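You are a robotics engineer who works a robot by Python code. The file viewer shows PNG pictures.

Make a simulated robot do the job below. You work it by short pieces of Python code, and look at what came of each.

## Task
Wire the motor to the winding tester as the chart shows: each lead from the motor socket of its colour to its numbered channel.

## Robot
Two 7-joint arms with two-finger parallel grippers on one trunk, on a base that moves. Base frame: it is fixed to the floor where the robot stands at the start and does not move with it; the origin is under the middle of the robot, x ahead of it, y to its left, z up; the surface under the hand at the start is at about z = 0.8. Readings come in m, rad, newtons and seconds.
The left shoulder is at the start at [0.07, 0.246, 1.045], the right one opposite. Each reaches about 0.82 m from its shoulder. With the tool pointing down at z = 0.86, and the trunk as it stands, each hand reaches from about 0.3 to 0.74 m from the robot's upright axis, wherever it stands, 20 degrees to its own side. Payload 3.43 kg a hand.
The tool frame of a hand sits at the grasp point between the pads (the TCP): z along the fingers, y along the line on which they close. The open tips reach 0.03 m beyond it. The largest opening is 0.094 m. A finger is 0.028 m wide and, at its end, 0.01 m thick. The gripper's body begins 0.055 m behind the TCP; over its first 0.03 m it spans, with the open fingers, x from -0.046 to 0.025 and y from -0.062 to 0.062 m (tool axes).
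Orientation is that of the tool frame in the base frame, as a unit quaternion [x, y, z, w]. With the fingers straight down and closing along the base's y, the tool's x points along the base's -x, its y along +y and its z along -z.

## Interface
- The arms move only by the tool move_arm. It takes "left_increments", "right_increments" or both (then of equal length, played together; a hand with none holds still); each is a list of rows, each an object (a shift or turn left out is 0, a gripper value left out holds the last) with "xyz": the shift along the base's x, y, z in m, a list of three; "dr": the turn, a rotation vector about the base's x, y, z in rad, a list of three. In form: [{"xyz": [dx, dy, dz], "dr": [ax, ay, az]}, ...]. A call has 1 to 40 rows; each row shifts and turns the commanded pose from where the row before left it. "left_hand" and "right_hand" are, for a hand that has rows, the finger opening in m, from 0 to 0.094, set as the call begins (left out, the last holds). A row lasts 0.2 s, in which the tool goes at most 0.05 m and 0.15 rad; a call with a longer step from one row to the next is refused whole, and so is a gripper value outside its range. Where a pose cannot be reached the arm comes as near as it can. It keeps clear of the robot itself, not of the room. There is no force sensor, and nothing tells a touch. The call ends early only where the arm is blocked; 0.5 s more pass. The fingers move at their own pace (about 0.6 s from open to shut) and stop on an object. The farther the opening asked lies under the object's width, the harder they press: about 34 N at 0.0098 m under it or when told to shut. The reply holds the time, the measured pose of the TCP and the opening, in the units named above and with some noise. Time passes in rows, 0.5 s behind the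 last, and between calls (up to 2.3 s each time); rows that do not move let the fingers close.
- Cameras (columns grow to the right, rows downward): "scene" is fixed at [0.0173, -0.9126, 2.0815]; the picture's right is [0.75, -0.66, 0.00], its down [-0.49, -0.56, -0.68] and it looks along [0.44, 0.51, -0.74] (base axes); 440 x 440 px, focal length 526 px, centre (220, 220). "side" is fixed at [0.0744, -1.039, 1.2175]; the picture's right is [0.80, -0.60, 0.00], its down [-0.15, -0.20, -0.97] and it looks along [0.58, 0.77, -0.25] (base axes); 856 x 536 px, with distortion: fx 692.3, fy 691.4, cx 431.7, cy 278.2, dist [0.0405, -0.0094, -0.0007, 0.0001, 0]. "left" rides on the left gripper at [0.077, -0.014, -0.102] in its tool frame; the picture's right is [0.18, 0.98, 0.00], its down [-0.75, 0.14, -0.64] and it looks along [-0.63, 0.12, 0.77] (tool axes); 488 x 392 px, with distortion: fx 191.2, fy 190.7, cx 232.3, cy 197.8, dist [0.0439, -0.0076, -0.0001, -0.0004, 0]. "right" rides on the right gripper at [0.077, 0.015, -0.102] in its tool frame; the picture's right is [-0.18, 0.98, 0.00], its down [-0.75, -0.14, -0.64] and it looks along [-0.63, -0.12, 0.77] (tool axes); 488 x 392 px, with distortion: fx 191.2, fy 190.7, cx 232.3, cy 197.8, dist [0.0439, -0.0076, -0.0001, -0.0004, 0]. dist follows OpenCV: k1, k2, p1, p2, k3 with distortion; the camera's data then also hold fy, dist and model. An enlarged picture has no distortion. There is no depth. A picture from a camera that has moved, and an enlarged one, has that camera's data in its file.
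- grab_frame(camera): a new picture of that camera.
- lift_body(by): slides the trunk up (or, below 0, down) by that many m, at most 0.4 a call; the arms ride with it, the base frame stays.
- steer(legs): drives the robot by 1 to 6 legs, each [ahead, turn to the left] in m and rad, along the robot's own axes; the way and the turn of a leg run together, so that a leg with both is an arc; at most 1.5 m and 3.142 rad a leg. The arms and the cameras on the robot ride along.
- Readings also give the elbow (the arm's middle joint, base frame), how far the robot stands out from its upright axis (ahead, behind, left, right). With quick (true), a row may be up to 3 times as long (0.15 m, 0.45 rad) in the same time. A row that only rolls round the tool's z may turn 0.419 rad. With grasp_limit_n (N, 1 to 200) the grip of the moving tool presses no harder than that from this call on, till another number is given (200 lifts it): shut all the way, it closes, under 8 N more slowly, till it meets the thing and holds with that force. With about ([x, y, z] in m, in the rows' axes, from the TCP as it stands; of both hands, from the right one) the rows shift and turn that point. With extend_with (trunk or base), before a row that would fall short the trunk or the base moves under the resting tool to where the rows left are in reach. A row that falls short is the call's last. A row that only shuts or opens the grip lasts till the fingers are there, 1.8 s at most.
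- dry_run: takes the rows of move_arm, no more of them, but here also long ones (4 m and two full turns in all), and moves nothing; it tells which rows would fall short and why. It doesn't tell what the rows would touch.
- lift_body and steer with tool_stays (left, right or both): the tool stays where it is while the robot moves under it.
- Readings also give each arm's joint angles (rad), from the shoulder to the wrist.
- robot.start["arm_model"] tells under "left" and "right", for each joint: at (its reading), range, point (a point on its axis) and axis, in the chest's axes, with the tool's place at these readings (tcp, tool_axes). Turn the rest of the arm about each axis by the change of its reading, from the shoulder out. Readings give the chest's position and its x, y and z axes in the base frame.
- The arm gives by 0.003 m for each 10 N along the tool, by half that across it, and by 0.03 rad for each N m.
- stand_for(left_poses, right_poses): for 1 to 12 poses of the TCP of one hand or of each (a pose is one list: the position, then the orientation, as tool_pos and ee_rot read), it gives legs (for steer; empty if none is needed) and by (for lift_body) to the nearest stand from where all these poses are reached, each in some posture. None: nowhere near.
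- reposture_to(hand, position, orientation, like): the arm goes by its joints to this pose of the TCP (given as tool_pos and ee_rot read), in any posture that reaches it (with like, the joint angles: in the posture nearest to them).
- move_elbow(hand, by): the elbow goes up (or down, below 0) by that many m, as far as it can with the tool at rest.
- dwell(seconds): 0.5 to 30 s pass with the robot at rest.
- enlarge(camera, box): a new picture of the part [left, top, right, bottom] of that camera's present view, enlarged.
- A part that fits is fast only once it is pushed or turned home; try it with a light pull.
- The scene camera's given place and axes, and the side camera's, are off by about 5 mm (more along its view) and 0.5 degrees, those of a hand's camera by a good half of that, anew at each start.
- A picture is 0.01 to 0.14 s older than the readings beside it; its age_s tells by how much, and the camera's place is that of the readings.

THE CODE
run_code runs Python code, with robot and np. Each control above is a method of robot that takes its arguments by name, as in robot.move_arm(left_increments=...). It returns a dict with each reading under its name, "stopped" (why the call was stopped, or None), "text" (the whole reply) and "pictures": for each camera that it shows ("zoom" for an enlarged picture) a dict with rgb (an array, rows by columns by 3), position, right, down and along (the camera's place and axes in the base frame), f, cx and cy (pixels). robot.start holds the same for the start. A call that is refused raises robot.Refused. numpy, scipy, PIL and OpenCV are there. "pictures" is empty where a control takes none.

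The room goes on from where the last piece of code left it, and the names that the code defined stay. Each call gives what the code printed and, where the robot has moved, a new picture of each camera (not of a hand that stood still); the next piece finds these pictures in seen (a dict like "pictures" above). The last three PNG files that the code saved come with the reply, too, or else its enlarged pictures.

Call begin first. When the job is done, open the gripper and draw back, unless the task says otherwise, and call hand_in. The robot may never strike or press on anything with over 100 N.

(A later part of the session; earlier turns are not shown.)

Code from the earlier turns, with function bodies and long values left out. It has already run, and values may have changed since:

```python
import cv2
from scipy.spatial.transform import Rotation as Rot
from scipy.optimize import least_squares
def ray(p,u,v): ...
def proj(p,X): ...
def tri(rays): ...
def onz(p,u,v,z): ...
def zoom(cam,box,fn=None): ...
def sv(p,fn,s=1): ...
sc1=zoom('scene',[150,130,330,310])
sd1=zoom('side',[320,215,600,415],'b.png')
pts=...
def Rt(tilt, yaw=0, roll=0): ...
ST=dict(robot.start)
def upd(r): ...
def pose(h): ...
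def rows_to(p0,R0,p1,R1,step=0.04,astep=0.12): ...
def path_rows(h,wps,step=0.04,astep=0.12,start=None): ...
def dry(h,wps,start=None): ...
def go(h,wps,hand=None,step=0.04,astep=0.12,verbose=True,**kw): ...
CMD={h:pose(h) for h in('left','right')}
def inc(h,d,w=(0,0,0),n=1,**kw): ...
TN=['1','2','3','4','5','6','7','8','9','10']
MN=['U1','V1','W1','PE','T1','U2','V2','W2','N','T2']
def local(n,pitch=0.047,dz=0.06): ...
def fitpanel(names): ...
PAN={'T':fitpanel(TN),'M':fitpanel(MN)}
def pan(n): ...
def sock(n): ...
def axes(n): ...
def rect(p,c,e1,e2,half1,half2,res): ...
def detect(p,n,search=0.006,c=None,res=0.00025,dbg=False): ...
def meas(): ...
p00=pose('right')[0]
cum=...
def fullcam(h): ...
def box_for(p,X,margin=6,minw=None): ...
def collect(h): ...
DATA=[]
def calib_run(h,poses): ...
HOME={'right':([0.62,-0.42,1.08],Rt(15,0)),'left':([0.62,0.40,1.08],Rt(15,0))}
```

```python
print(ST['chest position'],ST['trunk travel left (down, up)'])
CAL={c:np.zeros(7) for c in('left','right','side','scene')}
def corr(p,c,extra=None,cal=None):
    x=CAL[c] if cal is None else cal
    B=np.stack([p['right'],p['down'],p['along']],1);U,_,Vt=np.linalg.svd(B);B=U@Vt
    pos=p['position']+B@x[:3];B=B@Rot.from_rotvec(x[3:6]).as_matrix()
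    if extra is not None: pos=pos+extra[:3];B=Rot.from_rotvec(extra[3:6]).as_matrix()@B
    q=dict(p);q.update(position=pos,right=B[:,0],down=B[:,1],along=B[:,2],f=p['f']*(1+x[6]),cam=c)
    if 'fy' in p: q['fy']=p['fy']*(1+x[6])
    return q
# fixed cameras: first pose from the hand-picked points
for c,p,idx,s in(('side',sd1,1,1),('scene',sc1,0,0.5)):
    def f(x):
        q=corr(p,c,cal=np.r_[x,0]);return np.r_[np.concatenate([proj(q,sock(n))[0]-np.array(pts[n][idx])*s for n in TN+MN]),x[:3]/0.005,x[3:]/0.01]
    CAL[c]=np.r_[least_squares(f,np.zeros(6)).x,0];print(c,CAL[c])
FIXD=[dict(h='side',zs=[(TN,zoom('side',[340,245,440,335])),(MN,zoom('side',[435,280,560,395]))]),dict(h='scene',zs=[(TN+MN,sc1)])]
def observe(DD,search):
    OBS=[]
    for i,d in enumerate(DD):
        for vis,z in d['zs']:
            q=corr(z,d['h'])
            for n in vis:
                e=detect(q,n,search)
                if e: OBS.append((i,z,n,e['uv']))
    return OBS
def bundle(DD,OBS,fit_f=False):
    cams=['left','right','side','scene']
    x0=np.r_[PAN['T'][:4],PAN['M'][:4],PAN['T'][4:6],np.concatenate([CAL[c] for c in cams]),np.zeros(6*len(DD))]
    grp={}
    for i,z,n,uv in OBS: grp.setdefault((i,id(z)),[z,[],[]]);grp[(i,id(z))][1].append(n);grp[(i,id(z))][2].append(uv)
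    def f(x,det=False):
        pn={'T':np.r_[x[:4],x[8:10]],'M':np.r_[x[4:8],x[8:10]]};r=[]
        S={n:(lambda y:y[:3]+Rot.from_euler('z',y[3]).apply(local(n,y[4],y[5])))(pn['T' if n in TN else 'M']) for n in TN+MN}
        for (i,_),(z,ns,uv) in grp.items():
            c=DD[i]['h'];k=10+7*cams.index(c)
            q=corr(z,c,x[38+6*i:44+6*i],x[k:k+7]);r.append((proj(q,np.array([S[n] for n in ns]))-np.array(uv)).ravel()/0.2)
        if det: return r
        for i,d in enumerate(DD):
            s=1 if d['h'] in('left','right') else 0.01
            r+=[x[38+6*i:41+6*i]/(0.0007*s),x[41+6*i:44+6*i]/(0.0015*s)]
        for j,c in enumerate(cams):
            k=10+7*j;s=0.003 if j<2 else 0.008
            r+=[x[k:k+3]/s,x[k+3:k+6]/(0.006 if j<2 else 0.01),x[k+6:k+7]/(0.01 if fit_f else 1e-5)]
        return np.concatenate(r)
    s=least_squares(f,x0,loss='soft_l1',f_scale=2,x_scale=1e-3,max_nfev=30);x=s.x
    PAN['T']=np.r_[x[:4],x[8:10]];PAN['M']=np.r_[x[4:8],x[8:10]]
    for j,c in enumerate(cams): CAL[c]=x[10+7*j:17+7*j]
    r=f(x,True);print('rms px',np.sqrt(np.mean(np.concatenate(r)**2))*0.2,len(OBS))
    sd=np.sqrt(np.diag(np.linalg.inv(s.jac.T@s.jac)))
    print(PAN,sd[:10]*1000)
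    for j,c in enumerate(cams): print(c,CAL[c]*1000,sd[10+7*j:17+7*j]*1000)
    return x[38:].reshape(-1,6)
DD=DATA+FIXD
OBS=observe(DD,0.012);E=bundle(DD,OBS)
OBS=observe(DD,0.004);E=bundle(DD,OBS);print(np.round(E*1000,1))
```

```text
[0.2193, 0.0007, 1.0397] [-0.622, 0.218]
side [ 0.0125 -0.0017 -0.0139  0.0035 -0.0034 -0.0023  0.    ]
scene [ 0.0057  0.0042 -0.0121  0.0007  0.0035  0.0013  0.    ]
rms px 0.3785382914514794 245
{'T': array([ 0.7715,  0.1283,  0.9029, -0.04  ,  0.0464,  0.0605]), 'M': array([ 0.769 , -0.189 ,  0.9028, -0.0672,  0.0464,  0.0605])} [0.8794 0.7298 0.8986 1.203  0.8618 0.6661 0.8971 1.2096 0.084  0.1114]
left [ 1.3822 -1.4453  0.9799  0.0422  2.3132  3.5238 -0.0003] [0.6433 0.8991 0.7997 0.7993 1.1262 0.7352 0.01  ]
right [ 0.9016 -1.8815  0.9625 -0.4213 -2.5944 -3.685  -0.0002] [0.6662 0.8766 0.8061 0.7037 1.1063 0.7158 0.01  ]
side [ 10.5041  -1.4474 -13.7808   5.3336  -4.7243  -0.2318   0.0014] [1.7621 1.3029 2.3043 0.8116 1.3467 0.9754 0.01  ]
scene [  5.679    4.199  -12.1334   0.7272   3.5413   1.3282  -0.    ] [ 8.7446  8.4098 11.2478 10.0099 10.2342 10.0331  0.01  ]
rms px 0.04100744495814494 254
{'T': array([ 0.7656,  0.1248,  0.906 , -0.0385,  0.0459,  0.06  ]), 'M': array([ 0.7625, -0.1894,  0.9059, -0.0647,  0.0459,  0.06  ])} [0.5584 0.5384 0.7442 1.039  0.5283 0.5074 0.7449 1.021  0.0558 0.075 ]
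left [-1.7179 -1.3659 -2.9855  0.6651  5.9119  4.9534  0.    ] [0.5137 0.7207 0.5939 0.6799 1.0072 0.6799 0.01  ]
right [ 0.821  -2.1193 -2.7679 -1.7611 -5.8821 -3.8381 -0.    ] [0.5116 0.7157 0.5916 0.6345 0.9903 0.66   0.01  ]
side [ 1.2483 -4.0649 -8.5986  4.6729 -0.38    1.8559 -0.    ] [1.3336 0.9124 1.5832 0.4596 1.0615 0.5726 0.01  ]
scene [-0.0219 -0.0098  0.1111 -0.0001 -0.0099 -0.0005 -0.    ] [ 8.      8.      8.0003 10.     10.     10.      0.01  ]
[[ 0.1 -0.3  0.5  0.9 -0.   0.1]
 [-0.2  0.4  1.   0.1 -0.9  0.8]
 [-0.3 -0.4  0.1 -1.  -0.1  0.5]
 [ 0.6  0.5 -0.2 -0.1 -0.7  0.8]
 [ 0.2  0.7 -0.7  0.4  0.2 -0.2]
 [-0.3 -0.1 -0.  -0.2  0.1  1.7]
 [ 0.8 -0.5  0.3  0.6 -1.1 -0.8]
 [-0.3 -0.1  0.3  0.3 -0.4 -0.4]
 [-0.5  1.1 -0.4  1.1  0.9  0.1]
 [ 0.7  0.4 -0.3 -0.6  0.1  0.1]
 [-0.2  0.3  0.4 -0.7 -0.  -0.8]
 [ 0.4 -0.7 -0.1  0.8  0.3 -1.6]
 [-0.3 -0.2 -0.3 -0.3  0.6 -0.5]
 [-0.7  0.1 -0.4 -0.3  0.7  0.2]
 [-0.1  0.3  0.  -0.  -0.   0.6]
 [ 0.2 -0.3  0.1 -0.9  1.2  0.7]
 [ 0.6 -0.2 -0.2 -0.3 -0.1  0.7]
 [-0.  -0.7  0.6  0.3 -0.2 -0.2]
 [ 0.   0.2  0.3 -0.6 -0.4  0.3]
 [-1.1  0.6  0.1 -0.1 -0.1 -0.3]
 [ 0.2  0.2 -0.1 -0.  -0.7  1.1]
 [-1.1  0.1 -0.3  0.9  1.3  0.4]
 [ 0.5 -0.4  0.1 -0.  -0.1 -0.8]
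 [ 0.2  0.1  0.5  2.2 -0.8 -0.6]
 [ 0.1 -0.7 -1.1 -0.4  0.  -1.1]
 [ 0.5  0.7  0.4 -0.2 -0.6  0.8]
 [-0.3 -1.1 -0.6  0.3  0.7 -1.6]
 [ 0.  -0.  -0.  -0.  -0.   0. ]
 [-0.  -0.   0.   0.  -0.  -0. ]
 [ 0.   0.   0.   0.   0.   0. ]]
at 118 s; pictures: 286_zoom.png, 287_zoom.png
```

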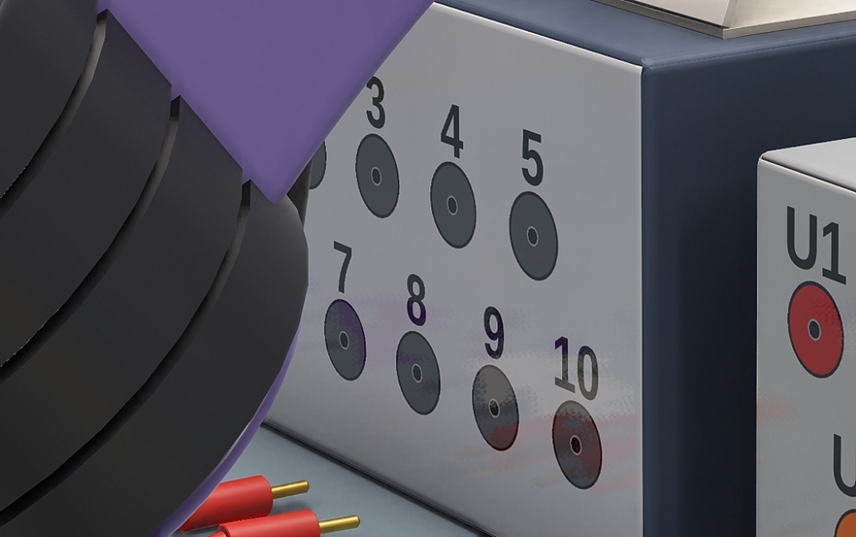

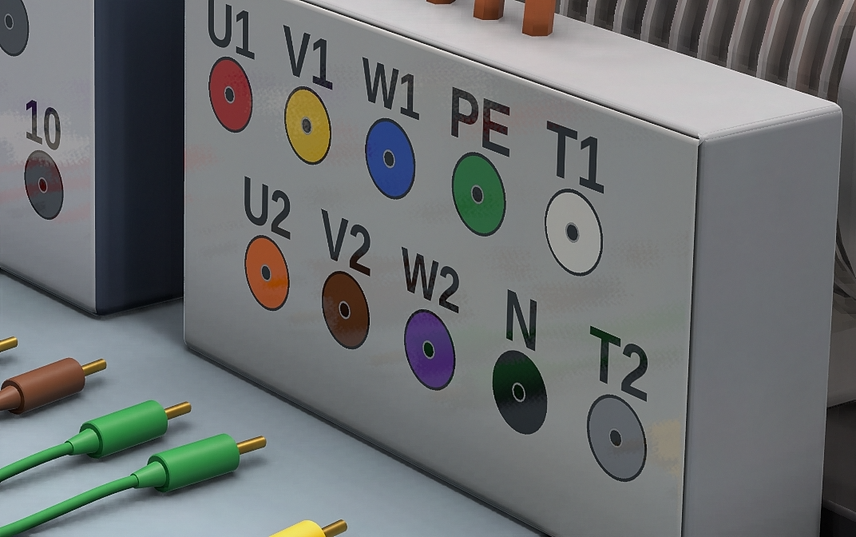

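```python
OBS=observe(DD,0.003);E=bundle(DD,OBS)
def f(x):
    q=corr(sc1,'scene',cal=np.r_[x,0]);return np.r_[np.concatenate([proj(q,sock(n))[0]-np.array(pts[n][0])*0.5 for n in TN+MN])/0.4,x[:3]/0.007,x[3:]/0.01]
CAL['scene']=np.r_[least_squares(f,np.zeros(6)).x,0];print(CAL['scene'])
for k in ['tb','tt','ttl','mb','mt','mtl','mtb','ytip1','ytip2','gtip1','gtip2','btip1','btip2','chart']:
    a,b=pts[k];X,e=tri([ray(corr(sc1,'scene'),a[0]/2,a[1]/2),ray(corr(sd1,'side'),*b)]);print(k,X,np.round(e[0],4))
go('right',[([0.67,-0.25,0.95],Rt(10,0))]);upd(robot.dwell(seconds=0.5))
p=corr(fullcam('right'),'right')
G=np.array([[0.70,-0.22,0.808],[0.70,-0.262,0.808]])
def czoom(c,X,margin=6,minw=None):
    p=corr(FULL[c] if c in FULL else fullcam(c),c); return corr(zoom(c,box_for(p,X,margin,minw)),c)
FULL={c:robot.start['pictures'][c] for c in('side','scene')}
def cube(c,a,b=None,d=None):
    b=a if b is None else b;d=a if d is None else d
    return np.array([np.array(c)+[i*a,j*b,k*d] for i in(-1,1) for j in(-1,1) for k in(-1,1)])
g1=czoom('right',cube([0.695,-0.24,0.808],0.04,0.035,0.005));sv(g1,'a.png',2)
g2=czoom('side',cube([0.695,-0.24,0.808],0.04,0.035,0.005));sv(g2,'b.png')
```

```text
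rms px 0.04122484155962335 266
{'T': array([ 0.7653,  0.1246,  0.9059, -0.0384,  0.0459,  0.06  ]), 'M': array([ 0.7622, -0.1894,  0.9059, -0.0646,  0.0459,  0.06  ])} [0.5318 0.5076 0.7425 1.0021 0.5104 0.4865 0.7428 0.9933 0.055  0.0735]
left [-1.709  -1.5384 -3.1608  0.7291  5.9681  4.9332  0.    ] [0.5003 0.7132 0.5887 0.6537 0.9645 0.6615 0.01  ]
right [ 0.7771 -2.3099 -2.8661 -1.7999 -5.8112 -3.8764  0.    ] [0.5034 0.711  0.5872 0.6112 0.9704 0.6475 0.01  ]
side [ 1.1675 -3.9077 -8.1125  4.7036 -0.5113  1.8361 -0.    ] [1.3163 0.9066 1.5738 0.457  1.0313 0.5689 0.01  ]
scene [ 0.  0. -0. -0.  0. -0.  0.] [ 8.    8.    8.   10.   10.   10.    0.01]
[ 0.0021  0.0013  0.0043 -0.0028  0.0018  0.0048  0.    ]
tb [ 0.7586 -0.1155  0.8032] 0.0004
tt [ 0.7599 -0.112   0.9677] 0.0001
ttl [0.7706 0.2369 0.9674] 0.0005
mb [ 0.7483 -0.4251  0.8036] 0.0004
mt [ 0.7513 -0.4224  0.9481] 0.0002
mtl [ 0.7653 -0.1597  0.9491] 0.0004
mtb [ 0.8047 -0.4287  0.9496] 0.0002
ytip1 [ 0.6957 -0.3293  0.8089] 0.0009
ytip2 [ 0.7033 -0.3684  0.8079] 0.0007
gtip1 [ 0.7199 -0.2195  0.8079] 0.0002
gtip2 [ 0.7196 -0.2609  0.8085] 0.0007
btip1 [ 0.709  -0.1297  0.8073] 0.0005
btip2 [ 0.7217 -0.1681  0.8072] 0.0005
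chart [ 0.7942 -0.1079  0.9717] 0.0003
right at [ 0.6712 -0.2491  0.9501] err mm [1.2 0.9 0.1] deg [-0.34 -0.1  -0.03] w 0.094
at 120 s; pictures: scene, right, side, a.png, b.png
```

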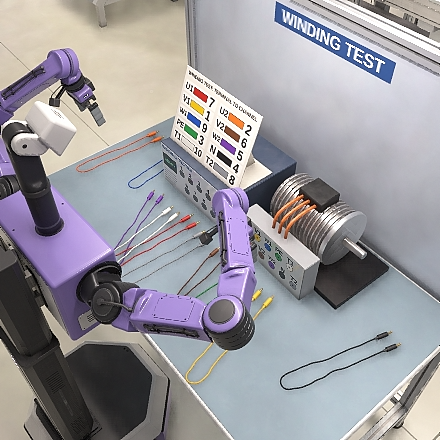

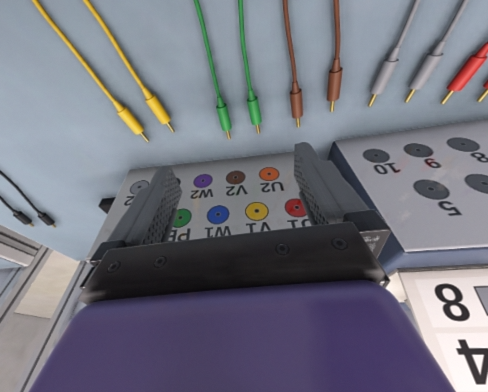

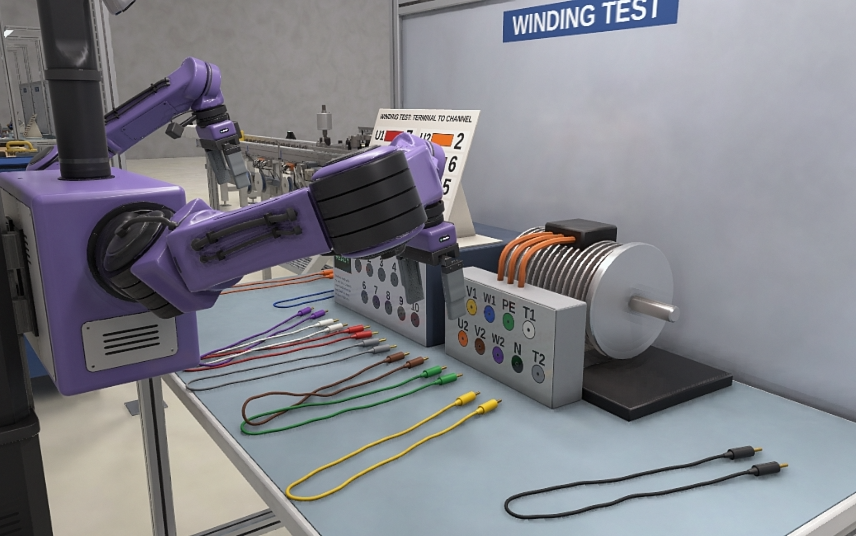

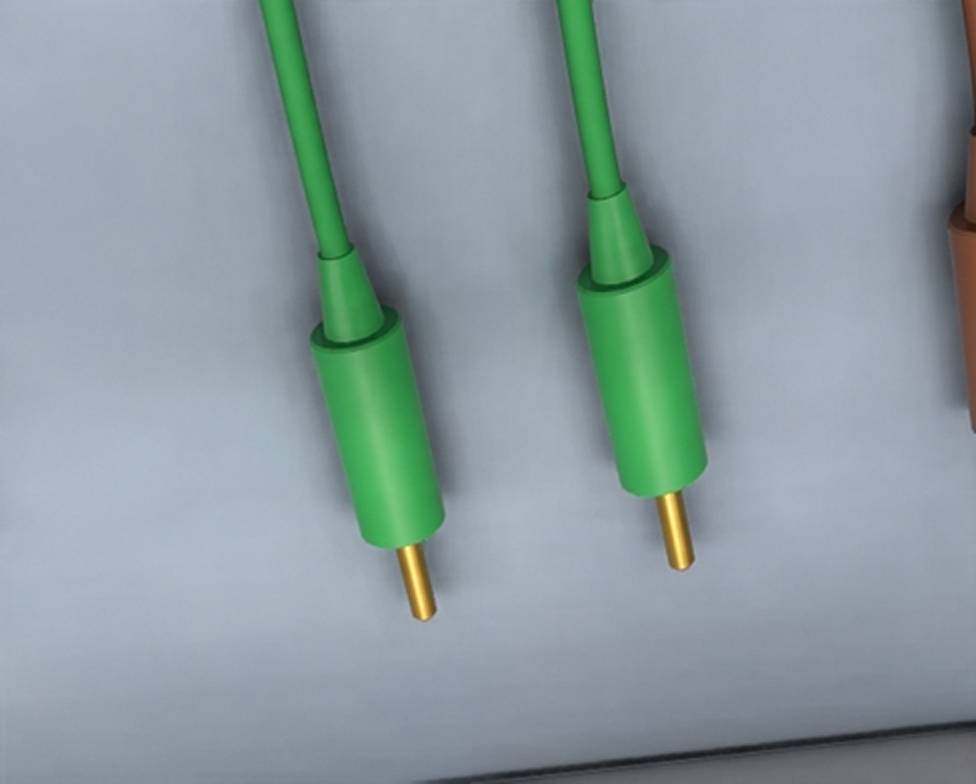

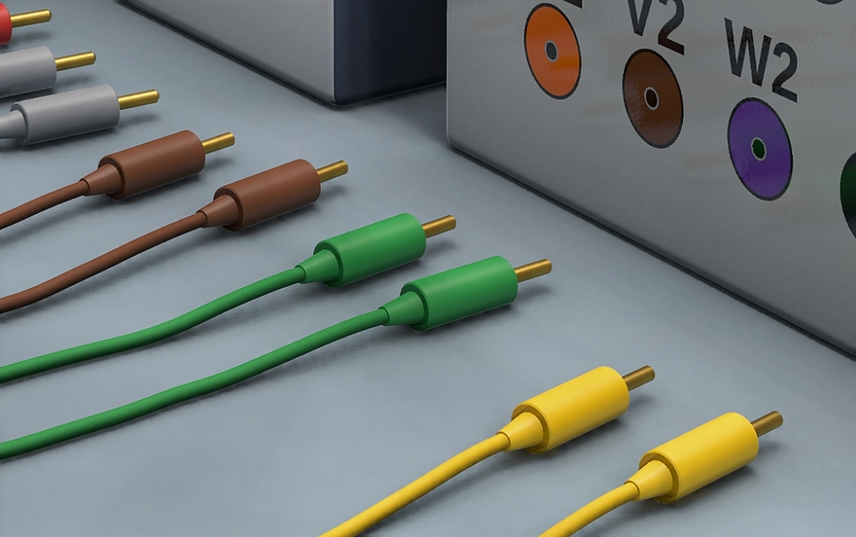

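```python
def T2(a,b): return tri([ray(g1,a[0]/2,a[1]/2),ray(g2,*b)])
for nm,L in dict(p1=[((337,254),(385,316)),((356,329),(413,306)),((402,521),(503,279)),((424,612),(548,266))],p2=[((607,191),(300,273)),((623,268),(328,263)),((664,469),(412,236)),((681,562),(453,222))]).items():
    X=[T2(*l) for l in L];print(nm,[(x,np.round(e[0]*1000,2)) for x,e in X]);print([np.linalg.norm(X[i+1][0]-X[i][0]) for i in range(3)])
    d=(X[1][0]-g1['position'])@g1['along'];print('dia',94/2*d/g1['f'], 'pin',25/2*d/g1['f']*1.1,'cable',31/2*d/g1['f'])
o,d=ray(g2,449,146);print(o+d*(0.7645-o[0])/d[0])
nx,ny,nz=axes('U2')
for uv in [(600,232),(800,338)]:
    o,d=ray(g2,*uv);print(o+d*((sock('U2')-o)@nx)/(d@nx))
```

```text
p1 [(array([ 0.6665, -0.2599,  0.8074]), np.float64(0.09)), (array([ 0.6761, -0.2595,  0.8077]), np.float64(0.32)), (array([ 0.7055, -0.2595,  0.8076]), np.float64(0.09)), (array([ 0.7212, -0.2592,  0.8075]), np.float64(0.09))]
[np.float64(0.009633563111237841), np.float64(0.02937147815684134), np.float64(0.015657628288726248)]
dia 0.01271415983753331 pin 0.0037195680375762337 cable 0.004192967605995027
p2 [(array([ 0.6655, -0.2242,  0.8078]), np.float64(0.11)), (array([ 0.6754, -0.2232,  0.8079]), np.float64(0.1)), (array([ 0.7053, -0.2205,  0.8073]), np.float64(0.16)), (array([ 0.7206, -0.2192,  0.8074]), np.float64(0.06))]
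[np.float64(0.009920852451495878), np.float64(0.030032246656898395), np.float64(0.015356922903415782)]
dia 0.012419450802437209 pin 0.00363334996879812 cable 0.004095776328463334
[ 0.7645 -0.1613  0.802 ]
[ 0.7592 -0.2354  0.8003]
[ 0.7536 -0.3221  0.8   ]
at 120 s; pictures: none, as the robot has not moved
```

```python
ZT=0.801;ZP=0.8075;RB=0.0065;LB=0.030;LP=0.016
print(dry('right',[([0.64,-0.33,0.95],Rt(20,-37))])['text'])
go('right',[([0.64,-0.33,0.95],Rt(20,-37))],hand=0.013);upd(robot.dwell(seconds=1))
p,R=pose('right')
a=czoom('side',cube(p+[0,0,0.03],0.05,0.05,0.06))
im=rect(a,p+R.apply([0,-0.012,0]),R.apply([-1,0,0]),R.apply([0,0,1]),0.09,0.09,0.0002).copy()
for k in range(-8,9):
    cv2.line(im,(450+50*k,0),(450+50*k,900),(255,255,0) if k else (255,0,0),1);cv2.line(im,(0,450+50*k),(900,450+50*k),(255,255,0) if k else (255,0,0),1)
sv(im[:700],'a.png');sv(a,'b.png')
b=czoom('right',cube(p+R.apply([0,0,0.02]),0.025));sv(b,'c.png',2)
print(ST['right_grip_width'])
```

```text
every row is in reach
right at [ 0.6412 -0.3302  0.9516] err mm [ 1.2 -0.2  1.6] deg [0.28 0.11 0.08] w 0.0135
0.0135
at 123 s; pictures: scene, right, side, a.png, b.png, c.png
```

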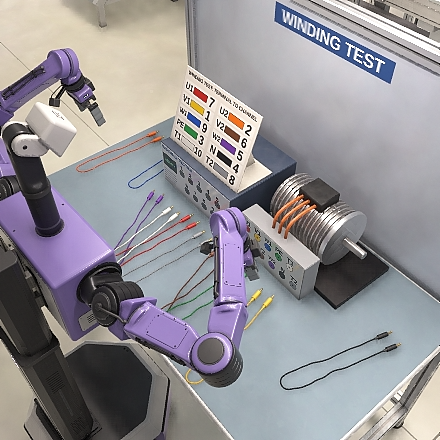

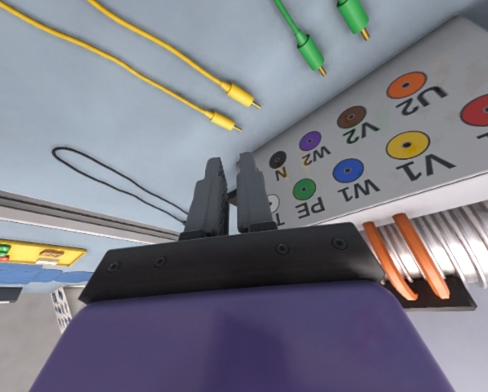

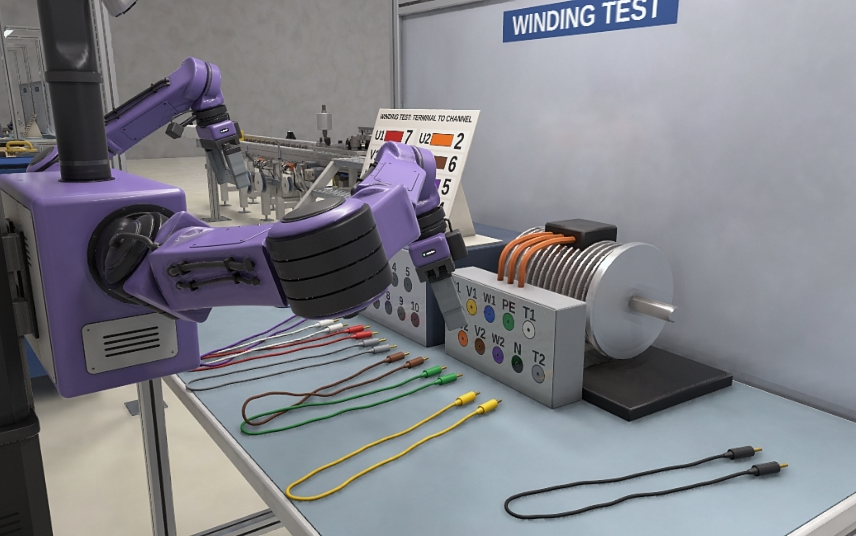

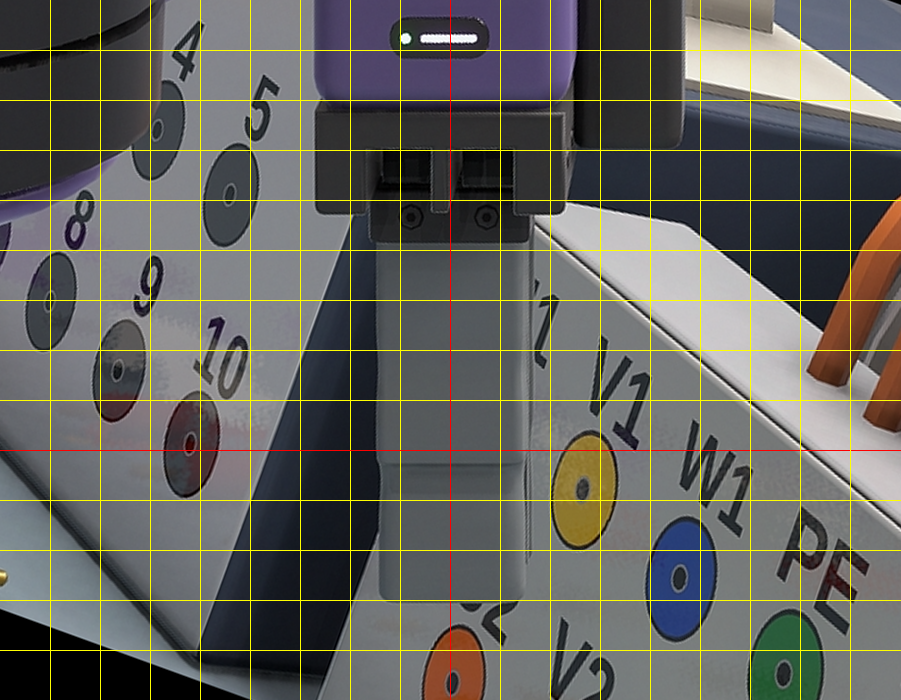

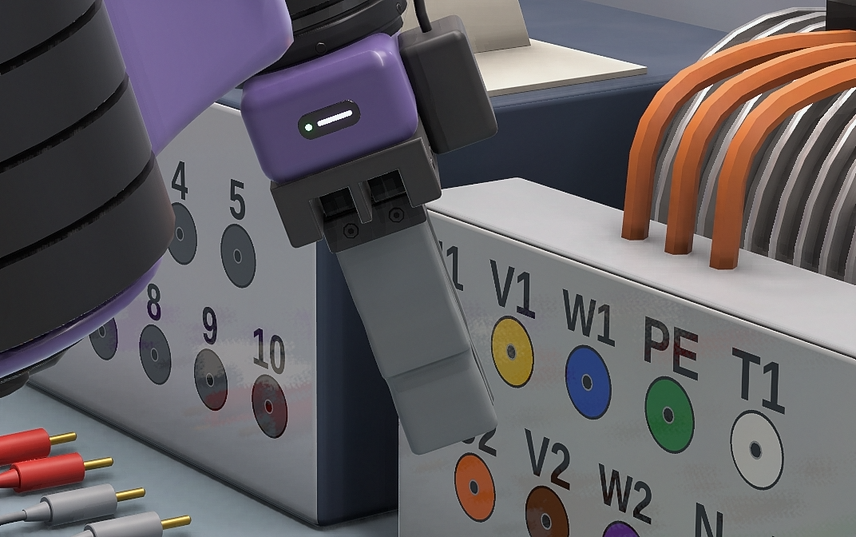

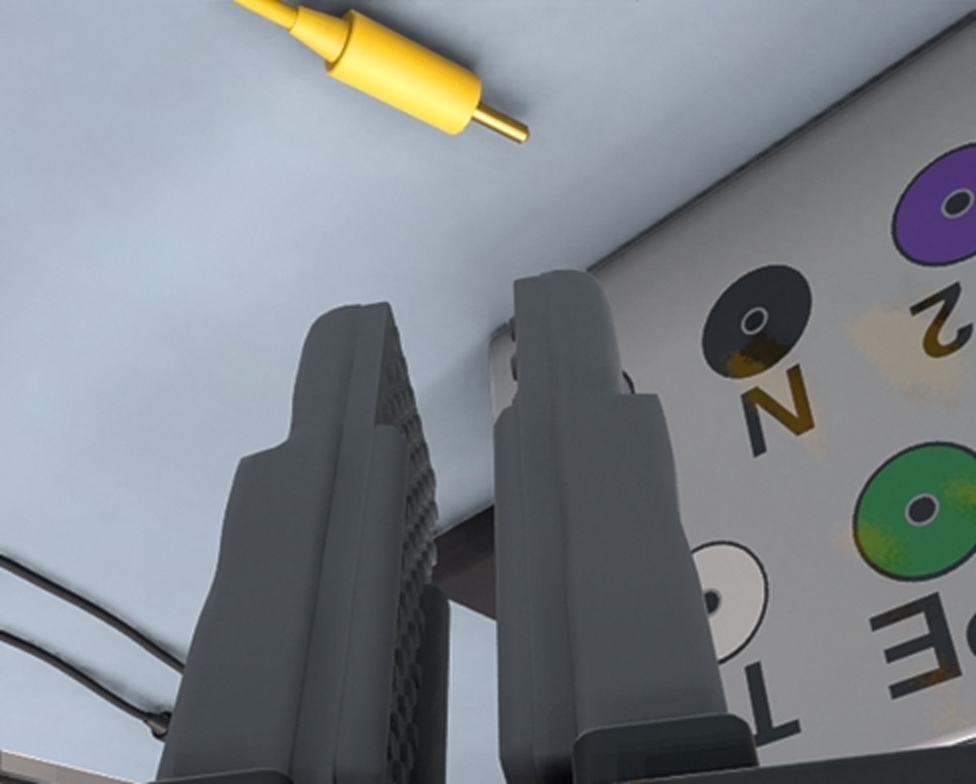

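```python
def raw(c,box): return corr(zoom(c,box),c)
def hand_mask(h):
    m=np.ones((392,488),np.uint8)
    poly=np.array([(40,392),(78,295),(95,245),(160,162),(174,162),(186,195),(174,236),(296,220),(290,140),(312,138),(345,172),(385,212),(395,280),(455,392)])
    if h=='left': poly=np.array([(12,392),(66,255),(80,212),(120,172),(154,138),(176,138),(172,218),(292,234),(281,195),(293,162),(310,162),(372,245),(390,295),(428,392)])
    cv2.fillPoly(m,[poly],0);return m
def tiles(h):
    f=corr(fullcam(h),h)
    zs=[raw(h,b) for b in([0,0,176,141],[156,0,332,141],[312,0,488,141],[0,120,176,261],[156,120,332,261],[312,120,488,261])]
    return dict(h=h,f=f,zs=zs)
def mapview(T,xr=(0.33,1.0),yr=(-0.8,0.56),res=0.001,z=0.804,grid=0.1):
    xs=np.arange(xr[1],xr[0],-res);ys=np.arange(yr[1],yr[0],-res);Y,X=np.meshgrid(ys,xs)
    P=np.stack([X.ravel(),Y.ravel(),np.full(X.size,z)],1);out=np.zeros((X.size,3),np.uint8);best=np.full(X.size,1e9)
    for t in T:
        f=t['f'];d=P-f['position'];zz=d@f['along'];dist=np.linalg.norm(d,axis=1)
        uv=proj(f,P);ok=(zz>0.45*dist)&(uv[:,0]>=0)&(uv[:,0]<488)&(uv[:,1]>=0)&(uv[:,1]<392)
        m=hand_mask(t['h']);ok[ok]=m[uv[ok,1].astype(int),uv[ok,0].astype(int)]>0
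        for q in t['zs']:
            u=proj(q,P).astype(np.float32)-0.5;H,W=q['rgb'].shape[:2]
            k=ok&(u[:,0]>0)&(u[:,0]<W-1)&(u[:,1]>0)&(u[:,1]<H-1)&(dist<best-1e-6)
            im=cv2.remap(q['rgb'],u[:,0].reshape(X.shape),u[:,1].reshape(X.shape),cv2.INTER_LINEAR).reshape(-1,3)
            out[k]=im[k];best[k]=dist[k]
    out=np.ascontiguousarray(out.reshape(X.shape+(3,)))
    for x in np.arange(np.ceil(xr[0]/grid)*grid,xr[1],grid):
        v=int(round((xr[1]-x)/res));cv2.putText(out,'%.2f'%x,(0,v+4),0,0.4,(255,0,255),1)
        for y in np.arange(np.ceil(yr[0]/grid)*grid,yr[1],grid): cv2.drawMarker(out,(int(round((yr[1]-y)/res)),v),(255,0,255),0,5,1)
    for y in np.arange(np.ceil(yr[0]/grid)*grid,yr[1],grid): cv2.putText(out,'%.2f'%y,(int((yr[1]-y)/res)-16,out.shape[0]-4),0,0.4,(255,0,255),1)
    return out
def look(h,pos,tilt=0,yaw=0):
    go(h,[(pos,Rt(tilt,yaw))],hand=0.094,verbose=False);upd(robot.dwell(seconds=0.5));return tiles(h)
T=[look('right',[0.60,-0.50,1.1]),look('right',[0.58,-0.15,1.1])]
go('right',[HOME['right']],verbose=False)
T+=[look('left',[0.58,0.08,1.1]),look('left',[0.62,0.38,1.1])]
sv(mapview(T,xr=(0.33,1.05)),'a.png');sv(mapview(T,xr=(0.33,0.75),yr=(-0.3,0.22),res=0.0005,grid=0.05),'b.png')
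```

```text
at 136 s; pictures: scene, right, left, side, a.png, b.png
```

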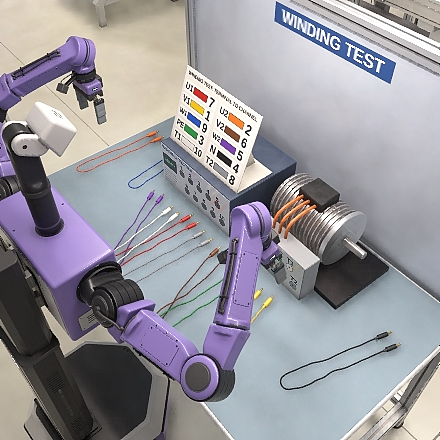

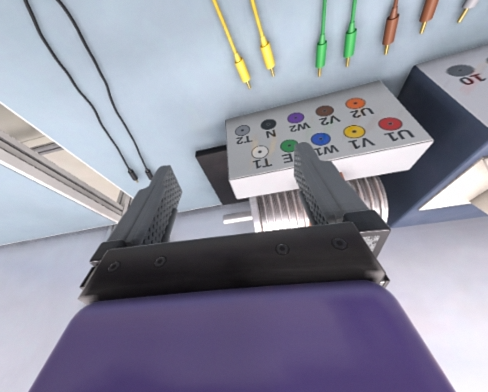

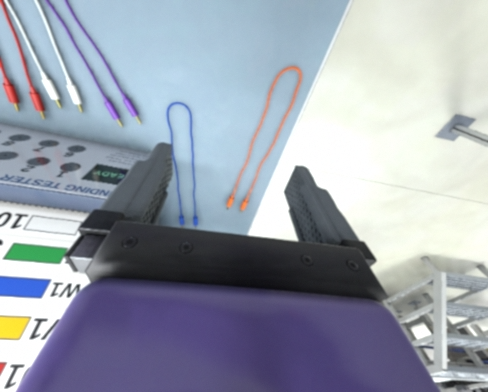

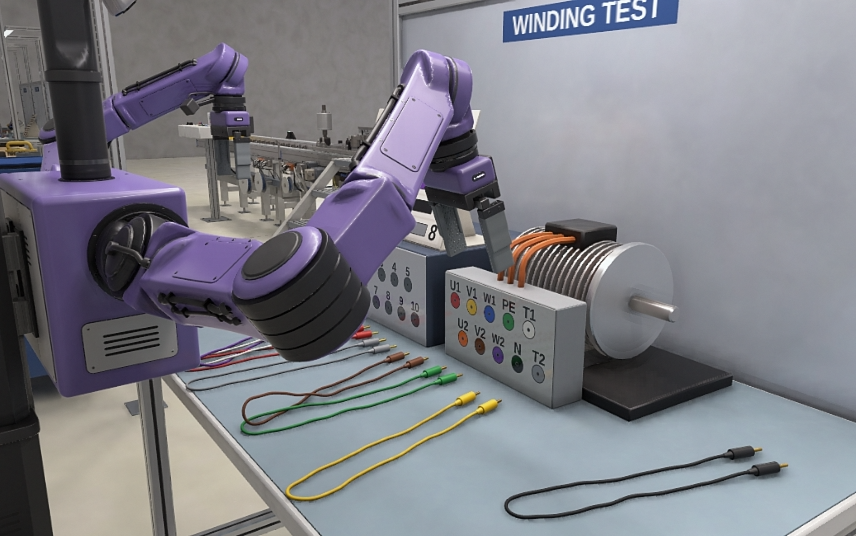

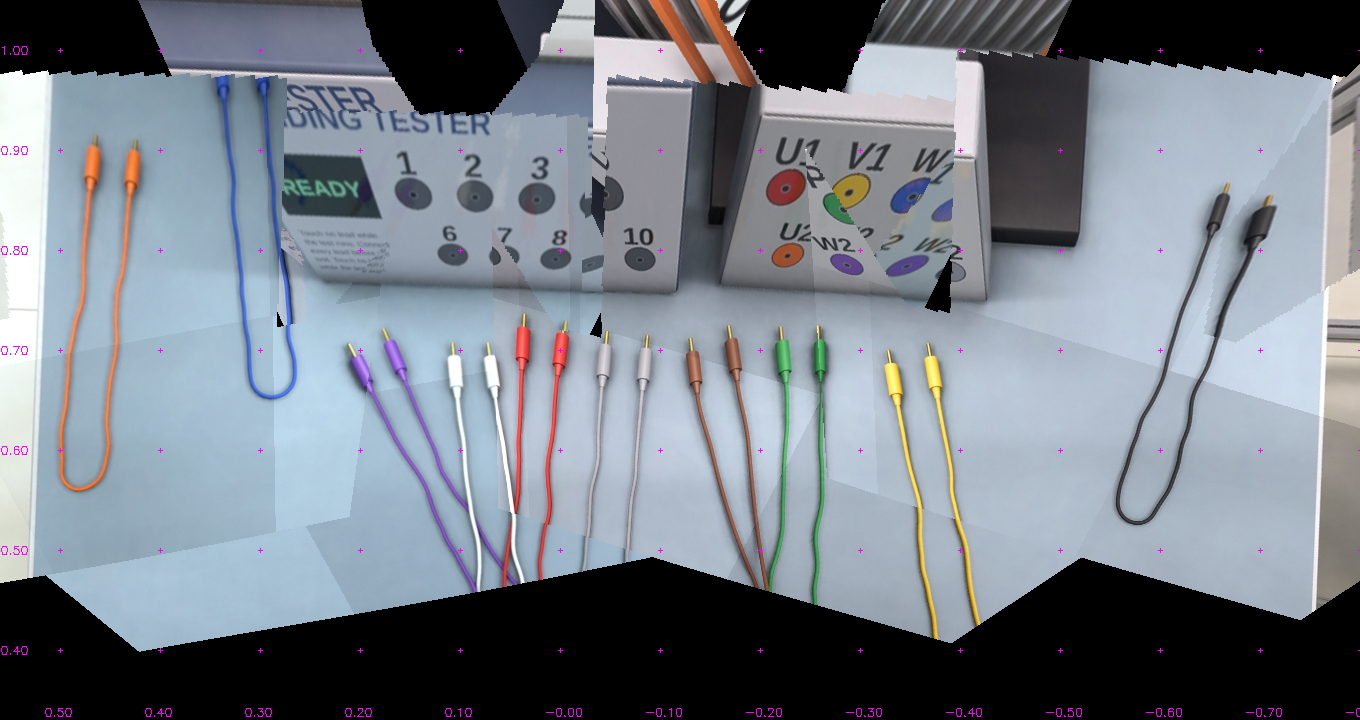

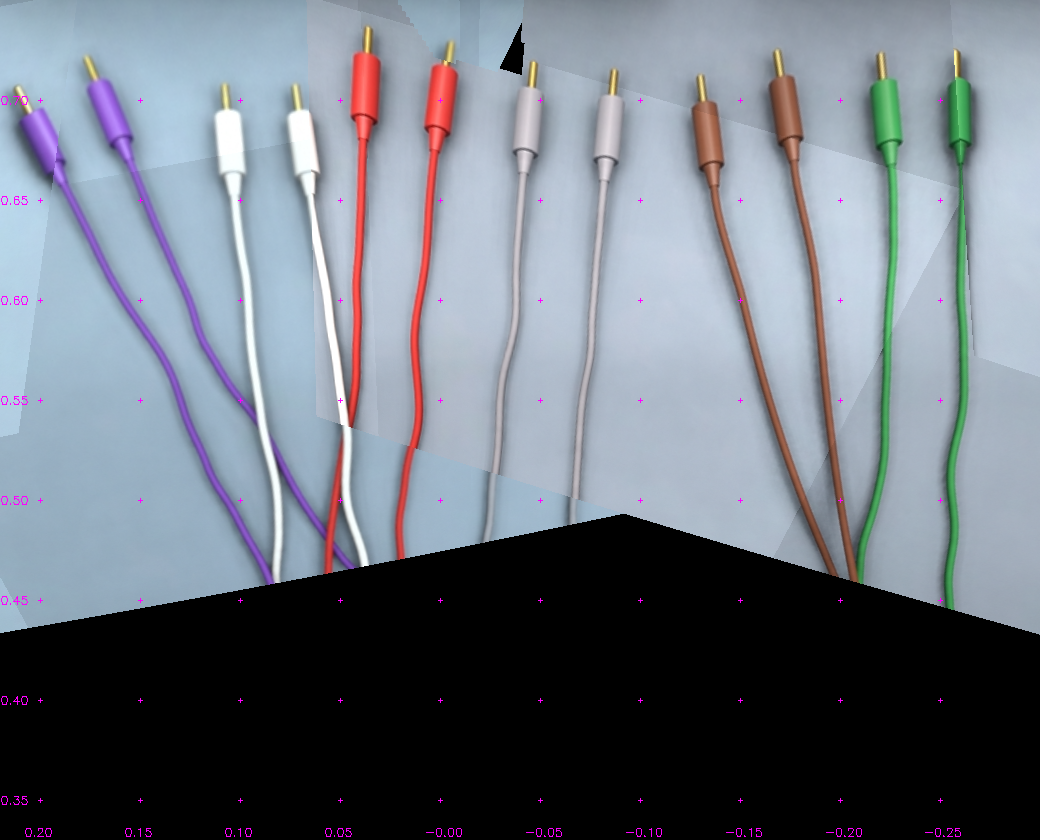

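```python
RP=0.002
def dirv(yaw,pitch=0.): return np.array([np.cos(yaw)*np.cos(pitch),np.sin(yaw)*np.cos(pitch),np.sin(pitch)])
def sil(C,F,a,rb=None):
    rb=rb or RB
    w=C-F;wa=w@a;u=w-wa*a;d=np.linalg.norm(u);u/=d;n=np.cross(a,u);X=[];N=[];W=[]
    def side(ss,r,wt):
        for sg in(-1,1):
            e=u*r/d+sg*n*np.sqrt(1-(r/d)**2)
            for s in ss: X.append(F+s*a+r*e);N.append(e);W.append(wt)
    side(np.linspace(-LB+0.002,-0.002,14),rb,1)
    s0=0.001+(max(0,-wa)/d)*rb
    side(np.linspace(min(s0,LP-0.004),LP-0.001,12),RP,1.5)
    def rim(s,r,near,m,out,wt):
        for t in np.linspace(-1.0,1.0,m):
            if s==0 and abs(np.sin(t))*r<RP+0.0008 and wa<0: pass
            e=(u if near else -u)*np.cos(t)+n*np.sin(t);X.append(F+s*a+r*e);N.append(out*a*np.cos(t)+n*np.sin(t)*0.6);W.append(wt)
    rim(0,rb-0.0001,wa<0,11,1,1);rim(LP,RP-0.0001,wa<0,7,1,1.5)
    for t in(-1.25,-1.1,-0.95,0.95,1.1,1.25):
        e=(u if wa+LB>0 else -u)*np.cos(t)+n*np.sin(t);X.append(F-LB*a+rb*e);N.append(-a*np.cos(t)+n*np.sin(t)*0.6);W.append(0.5)
    return np.array(X),np.array(N),np.array(W)
def hitbox(o,X,lo,hi):
    d=X-o;d=np.where(abs(d)<1e-9,1e-9,d);t1=(np.array(lo)-o)/d;t2=(np.array(hi)-o)/d
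    tn=np.minimum(t1,t2).max(1);tf=np.maximum(t1,t2).min(1);return (tn<tf)&(tn<1)&(tf>0)
def occl(C,X,tool,w,m=0.0008):
    p,R=tool;Ri=R.inv();o=Ri.apply(C-p);Y=Ri.apply(X-p);hit=np.zeros(len(X),bool)
    for sg in(-1,1):
        for (z0,z1,y0,y1) in((0.0,0.030,0,0.0105),(-0.055,0.008,0,0.017),(-0.055,-0.012,0,0.021)):
            ys=sorted([sg*(w/2+y0-m),sg*(w/2+y1+m)]);hit|=hitbox(o,Y,[-0.0148-m,ys[0],z0],[0.0148+m,ys[1],z1+m])
    hit|=hitbox(o,Y,[-0.027,-0.064,-0.2],[0.027,0.064,-0.052]);return hit
def lab(q):
    if 'lab' not in q:
        L=cv2.cvtColor(q['rgb'].astype(np.float32)/255,cv2.COLOR_RGB2Lab);q['lab']=cv2.GaussianBlur(L,(0,0),0.8)
    return q['lab']
def samp(im,uv):
    sh=uv.shape[:-1];u=(uv.reshape(-1,2)-0.5).astype(np.float32);n=len(u);pad=(-n)%1000
    u=np.vstack([u,np.zeros((pad,2),np.float32)]).reshape(-1,1000,2)
    o=cv2.remap(im,u[...,0].copy(),u[...,1].copy(),cv2.INTER_LINEAR,borderMode=cv2.BORDER_REPLICATE)
    return o.reshape(n+pad,-1)[:n].reshape(sh+(-1,))
def imnorm(q,X,N):
    uv=proj(q,X);n=proj(q,X+N*1e-4)-uv;return uv,n/np.linalg.norm(n,axis=1)[:,None]
def inside(q,uv,m=3):
    H,W=q['rgb'].shape[:2];return (uv[...,0]>m)&(uv[...,0]<W-m)&(uv[...,1]>m)&(uv[...,1]<H-m)
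def edgemag(q,uv,n,dl=1.0):
    L=lab(q);return np.linalg.norm(samp(L,uv+n*dl)-samp(L,uv-n*dl),axis=-1)
def pxmm(q,X): return q['f']/((X-q['position'])@q['along'])*0.001
def plug_score(views,F,a):
    s=0
    for q,tool in views:
        X,N,W=sil(q['position'],F,a);uv,n=imnorm(q,X,N);ok=inside(q,uv)
        if tool: ok&=~occl(q['position'],X,tool[0],tool[1])
        s+=(np.sqrt(np.minimum(edgemag(q,uv,n,max(1,0.4*pxmm(q,F))),60))*W*ok).sum()
    return s
def plug_fit(views,x0,mk,prior=None,rng=(1.2,0.7,0.5,0.4)):
    x=np.array(x0,float)
    for w in rng:
        F,a=mk(x);M=[]
        for q,tool in views:
            X,N,W=sil(q['position'],F,a);uv,n=imnorm(q,X,N);ok=inside(q,uv);k=pxmm(q,F)
            if tool: ok&=~occl(q['position'],X,tool[0],tool[1])
            t=np.arange(-w*k-1,w*k+1.01,0.25);g=edgemag(q,uv[:,None]+t[None,:,None]*n[:,None],n[:,None])
            j=(g*np.exp(-0.5*(t/(w*k*1.2+1))**2)).argmax(1);gm=g[np.arange(len(j)),j];ok&=(j>0)&(j<len(t)-1)&(gm>3)
            M.append((q,uv+t[j][:,None]*n,n,W*ok*np.minimum(1,gm/12),k))
        def f(x):
            F,a=mk(x);r=[((proj(q,sil(q['position'],F,a)[0])-e)*n).sum(1)*W/max(0.15*k,0.6) for q,e,n,W,k in M]
            return np.concatenate(r+([prior(x)] if prior else []))
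        s=least_squares(f,x,loss='cauchy',x_scale=1e-3,max_nfev=15);x=s.x
    r=f(x);inl=[];i=0
    for q,e,n,W,k in M: inl.append(int(((abs(r[i:i+len(W)])<1.5)&(W>0.3)).sum()));i+=len(W)
    return x,inl
def draw_plug(q,F,a,tool=None,s=1,extra=None):
    im=cv2.resize(q['rgb'],None,fx=s,fy=s,interpolation=cv2.INTER_CUBIC) if s!=1 else q['rgb'].copy()
    X,N,W=sil(q['position'],F,a);ok=~occl(q['position'],X,*tool) if tool else np.ones(len(X),bool)
    for u in proj(q,X[ok])*s: cv2.circle(im,(int(u[0]),int(u[1])),1,(255,0,255),-1)
    if extra is not None:
        for u in proj(q,extra)*s: cv2.circle(im,(int(u[0]),int(u[1])),1,(0,255,255),-1)
    return im
def toolof(h): return (pose(h),ST[h+'_grip_width'])
def find_plug(h,x,y,yaw,search=0.006,ysearch=10):
    F=np.array([x,y,ZP]);a=dirv(np.radians(yaw))
    q=czoom(h,np.vstack([cube(F+a*0.016,0.008+search,None,0.005),cube(F-a*0.036,0.008+search,None,0.005)]),margin=2);V=[(q,toolof(h))]
    mk=lambda x:(np.array([x[0],x[1],ZP]),dirv(x[2]))
    x0=np.array([x,y,np.radians(yaw)]);nn=np.array([-a[1],a[0]])
    c=[np.r_[x0[:2]+nn*v+a[:2]*u,x0[2]+np.radians(t)] for v in np.arange(-search,search+1e-6,0.001) for u in(-search/2,search/2) for t in np.arange(-ysearch,ysearch+0.1,2.5)]
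    b=max(c,key=lambda x:plug_score(V,*mk(x)))
    c=[np.r_[b[:2]+dirv(b[2])[:2]*u+nn*v,b[2]+np.radians(t)] for u in np.arange(-1.6*search,1.6*search+1e-6,0.0007) for v in(-0.0005,0,0.0005) for t in(-1.2,0,1.2)]
    b=max(c,key=lambda x:plug_score(V,*mk(x)))
    xx,inl=plug_fit(V,b,mk)
    return xx,inl[0],q
TILT=20;AHEAD=0.027
def grasp_pose(x,tilt=TILT,ahead=AHEAD,clear=0.0008):
    t=np.radians(tilt);a=dirv(x[2])
    return np.array([x[0],x[1],ZT+clear+0.03*np.cos(t)+0.0145*np.sin(t)])-a*ahead,Rt(tilt,np.degrees(x[2]))
def hover(h,x,y,yaw,up=0.045,tilt=TILT,via=None,width=0.03,**kw):
    p,R=grasp_pose([x,y,np.radians(yaw)],tilt);p=p+[0,0,up]-dirv(np.radians(yaw))*0.005
    wps=(via or [])+[(p+[0,0,0.04],R),(p,R)]
    t=dry(h,wps)['text']
    if 'every row' not in t: raise Exception(t)
    go(h,wps,hand=width,verbose=False);upd(robot.dwell(seconds=0.5))
    xx,inl,q=find_plug(h,x,y,yaw,**kw);print('plug',xx[:2],round(np.degrees(xx[2]),1),'inl',inl)
    return xx,inl,q
go('left',[HOME['left']],verbose=False)
xx,inl,q=hover('right',0.691,-0.371,8)
sv(draw_plug(q,np.r_[xx[:2],ZP],dirv(xx[2]),toolof('right'),2),'a.png')
```

```text
plug [ 0.6861 -0.371 ] 9.6 inl 26
at 139 s; pictures: scene, right, left, side, a.png
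```

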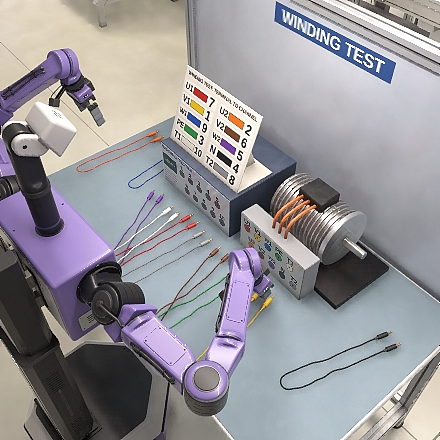

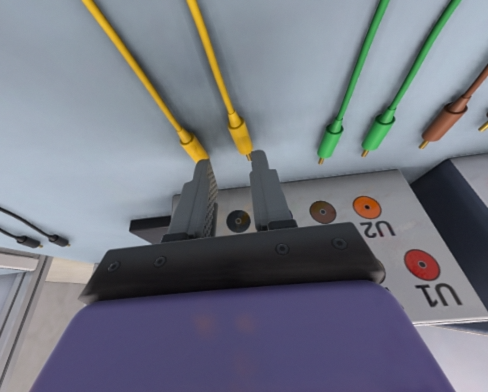

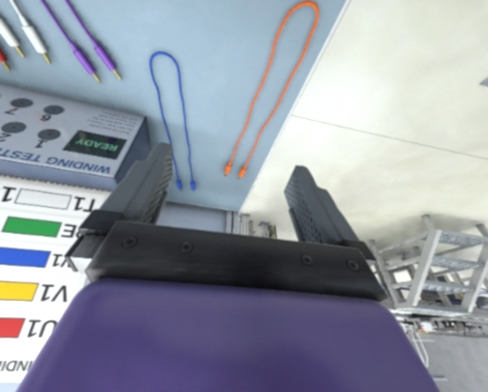

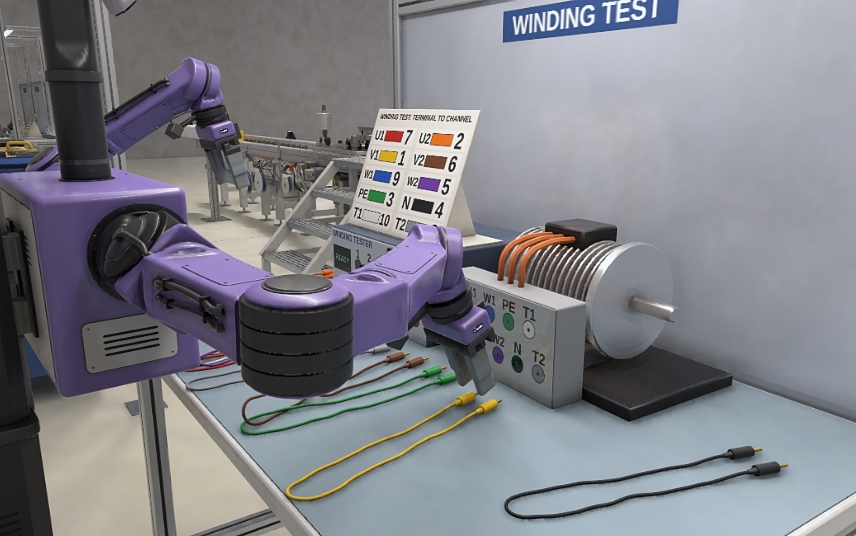

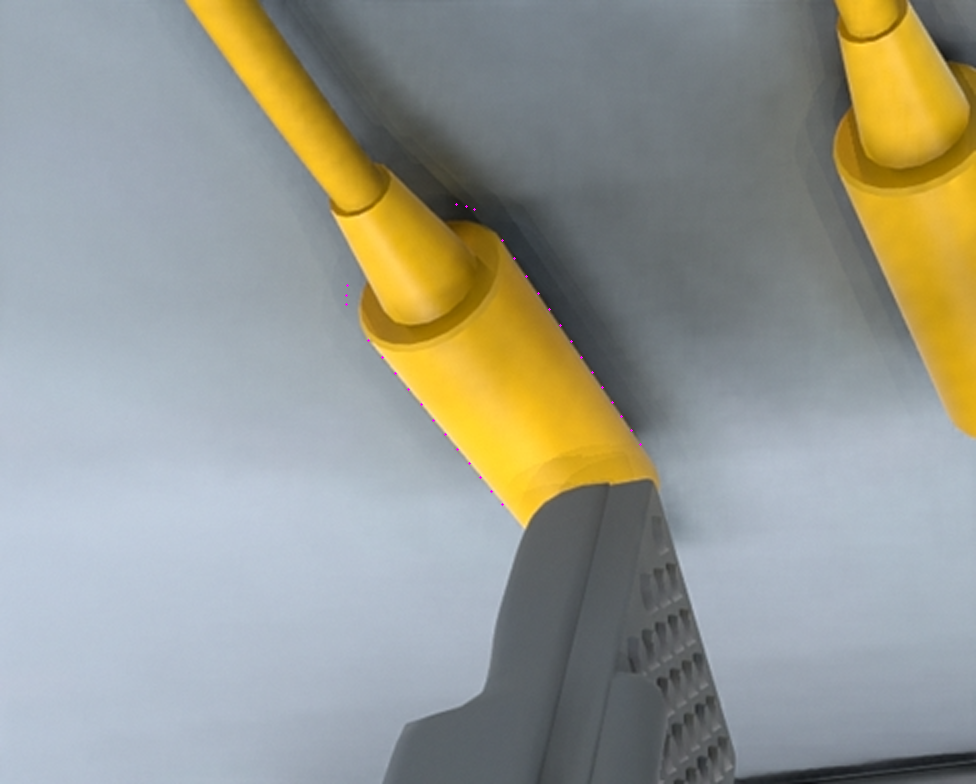

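```python
p,R=pose('right');print(p,CMD['right'][0],R.as_euler('ZYX',degrees=True),CMD['right'][1].as_euler('ZYX',degrees=True),ST['right_elbow'],ST['chest position'],ST['right_joint angles'])
print(R.inv().apply(np.r_[xx[:2],ZP]-p),R.inv().apply(q['position']-p))
p,R=pose('left');print(p,CMD['left'][0])
```

```text
[ 0.6677 -0.3455  0.8555] [ 0.6593 -0.3755  0.88  ] [-178.5436   23.0863  178.5436] [-172.   20. -180.] [0.3124, -0.5369, 1.032] [0.2189, 0.0007, 1.0423] [2.384, 1.611, 0.73, 2.264, -1.419, -1.464, 1.103]
[ 0.0025 -0.0272  0.0504] [ 0.081   0.0159 -0.103 ]
[0.6211 0.4009 1.0781] [0.62 0.4  1.08]
at 139 s; pictures: none, as the robot has not moved
```

```python
def go(h,wps,hand=None,step=0.04,astep=0.12,verbose=False,tol=0.005,check=True,**kw):
    rows,p,R=path_rows(h,wps,step,astep)
    for i in range(0,len(rows),40):
        a={h+'_increments':rows[i:i+40]}
        if check:
            t=robot.dry_run(**a)['text']
            if 'every row' not in t:
                CMD[h]=CMD[h] if i==0 else pose(h)
                raise Exception('DRY '+t)
        if hand is not None: a[h+'_hand']=float(hand)
        r=upd(robot.move_arm(**a,**kw))
        if r.get('stopped'): break
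    pm,Rm=pose(h)
    e=pm-p; ea=np.degrees((Rm*R.inv()).as_rotvec())
    if verbose: print(h,'at',pm,'err mm',np.round(e*1000,1),'deg',np.round(ea,2),'w',ST[h+'_grip_width'])
    if r.get('stopped') or np.linalg.norm(e)>tol or np.linalg.norm(ea)>2+tol*100:
        CMD[h]=(pm,Rm); raise Exception('ARRIVAL err %s %s\n'%(e,ea)+r['text'])
    CMD[h]=(p,R); return r
def sync(h):
    upd(robot.dwell(seconds=0.5));CMD[h]=pose(h)
sync('right')
xx,inl,q=hover('right',0.688,-0.371,9)
print(pose('right')[0],CMD['right'][0])
sv(draw_plug(q,np.r_[xx[:2],ZP],dirv(xx[2]),toolof('right'),2),'a.png')
```

```text
plug [ 0.6882 -0.3708] 9.7 inl 63
[ 0.6546 -0.3765  0.8799] [ 0.6564 -0.376   0.88  ]
at 142 s; pictures: scene, right, side, a.png
```

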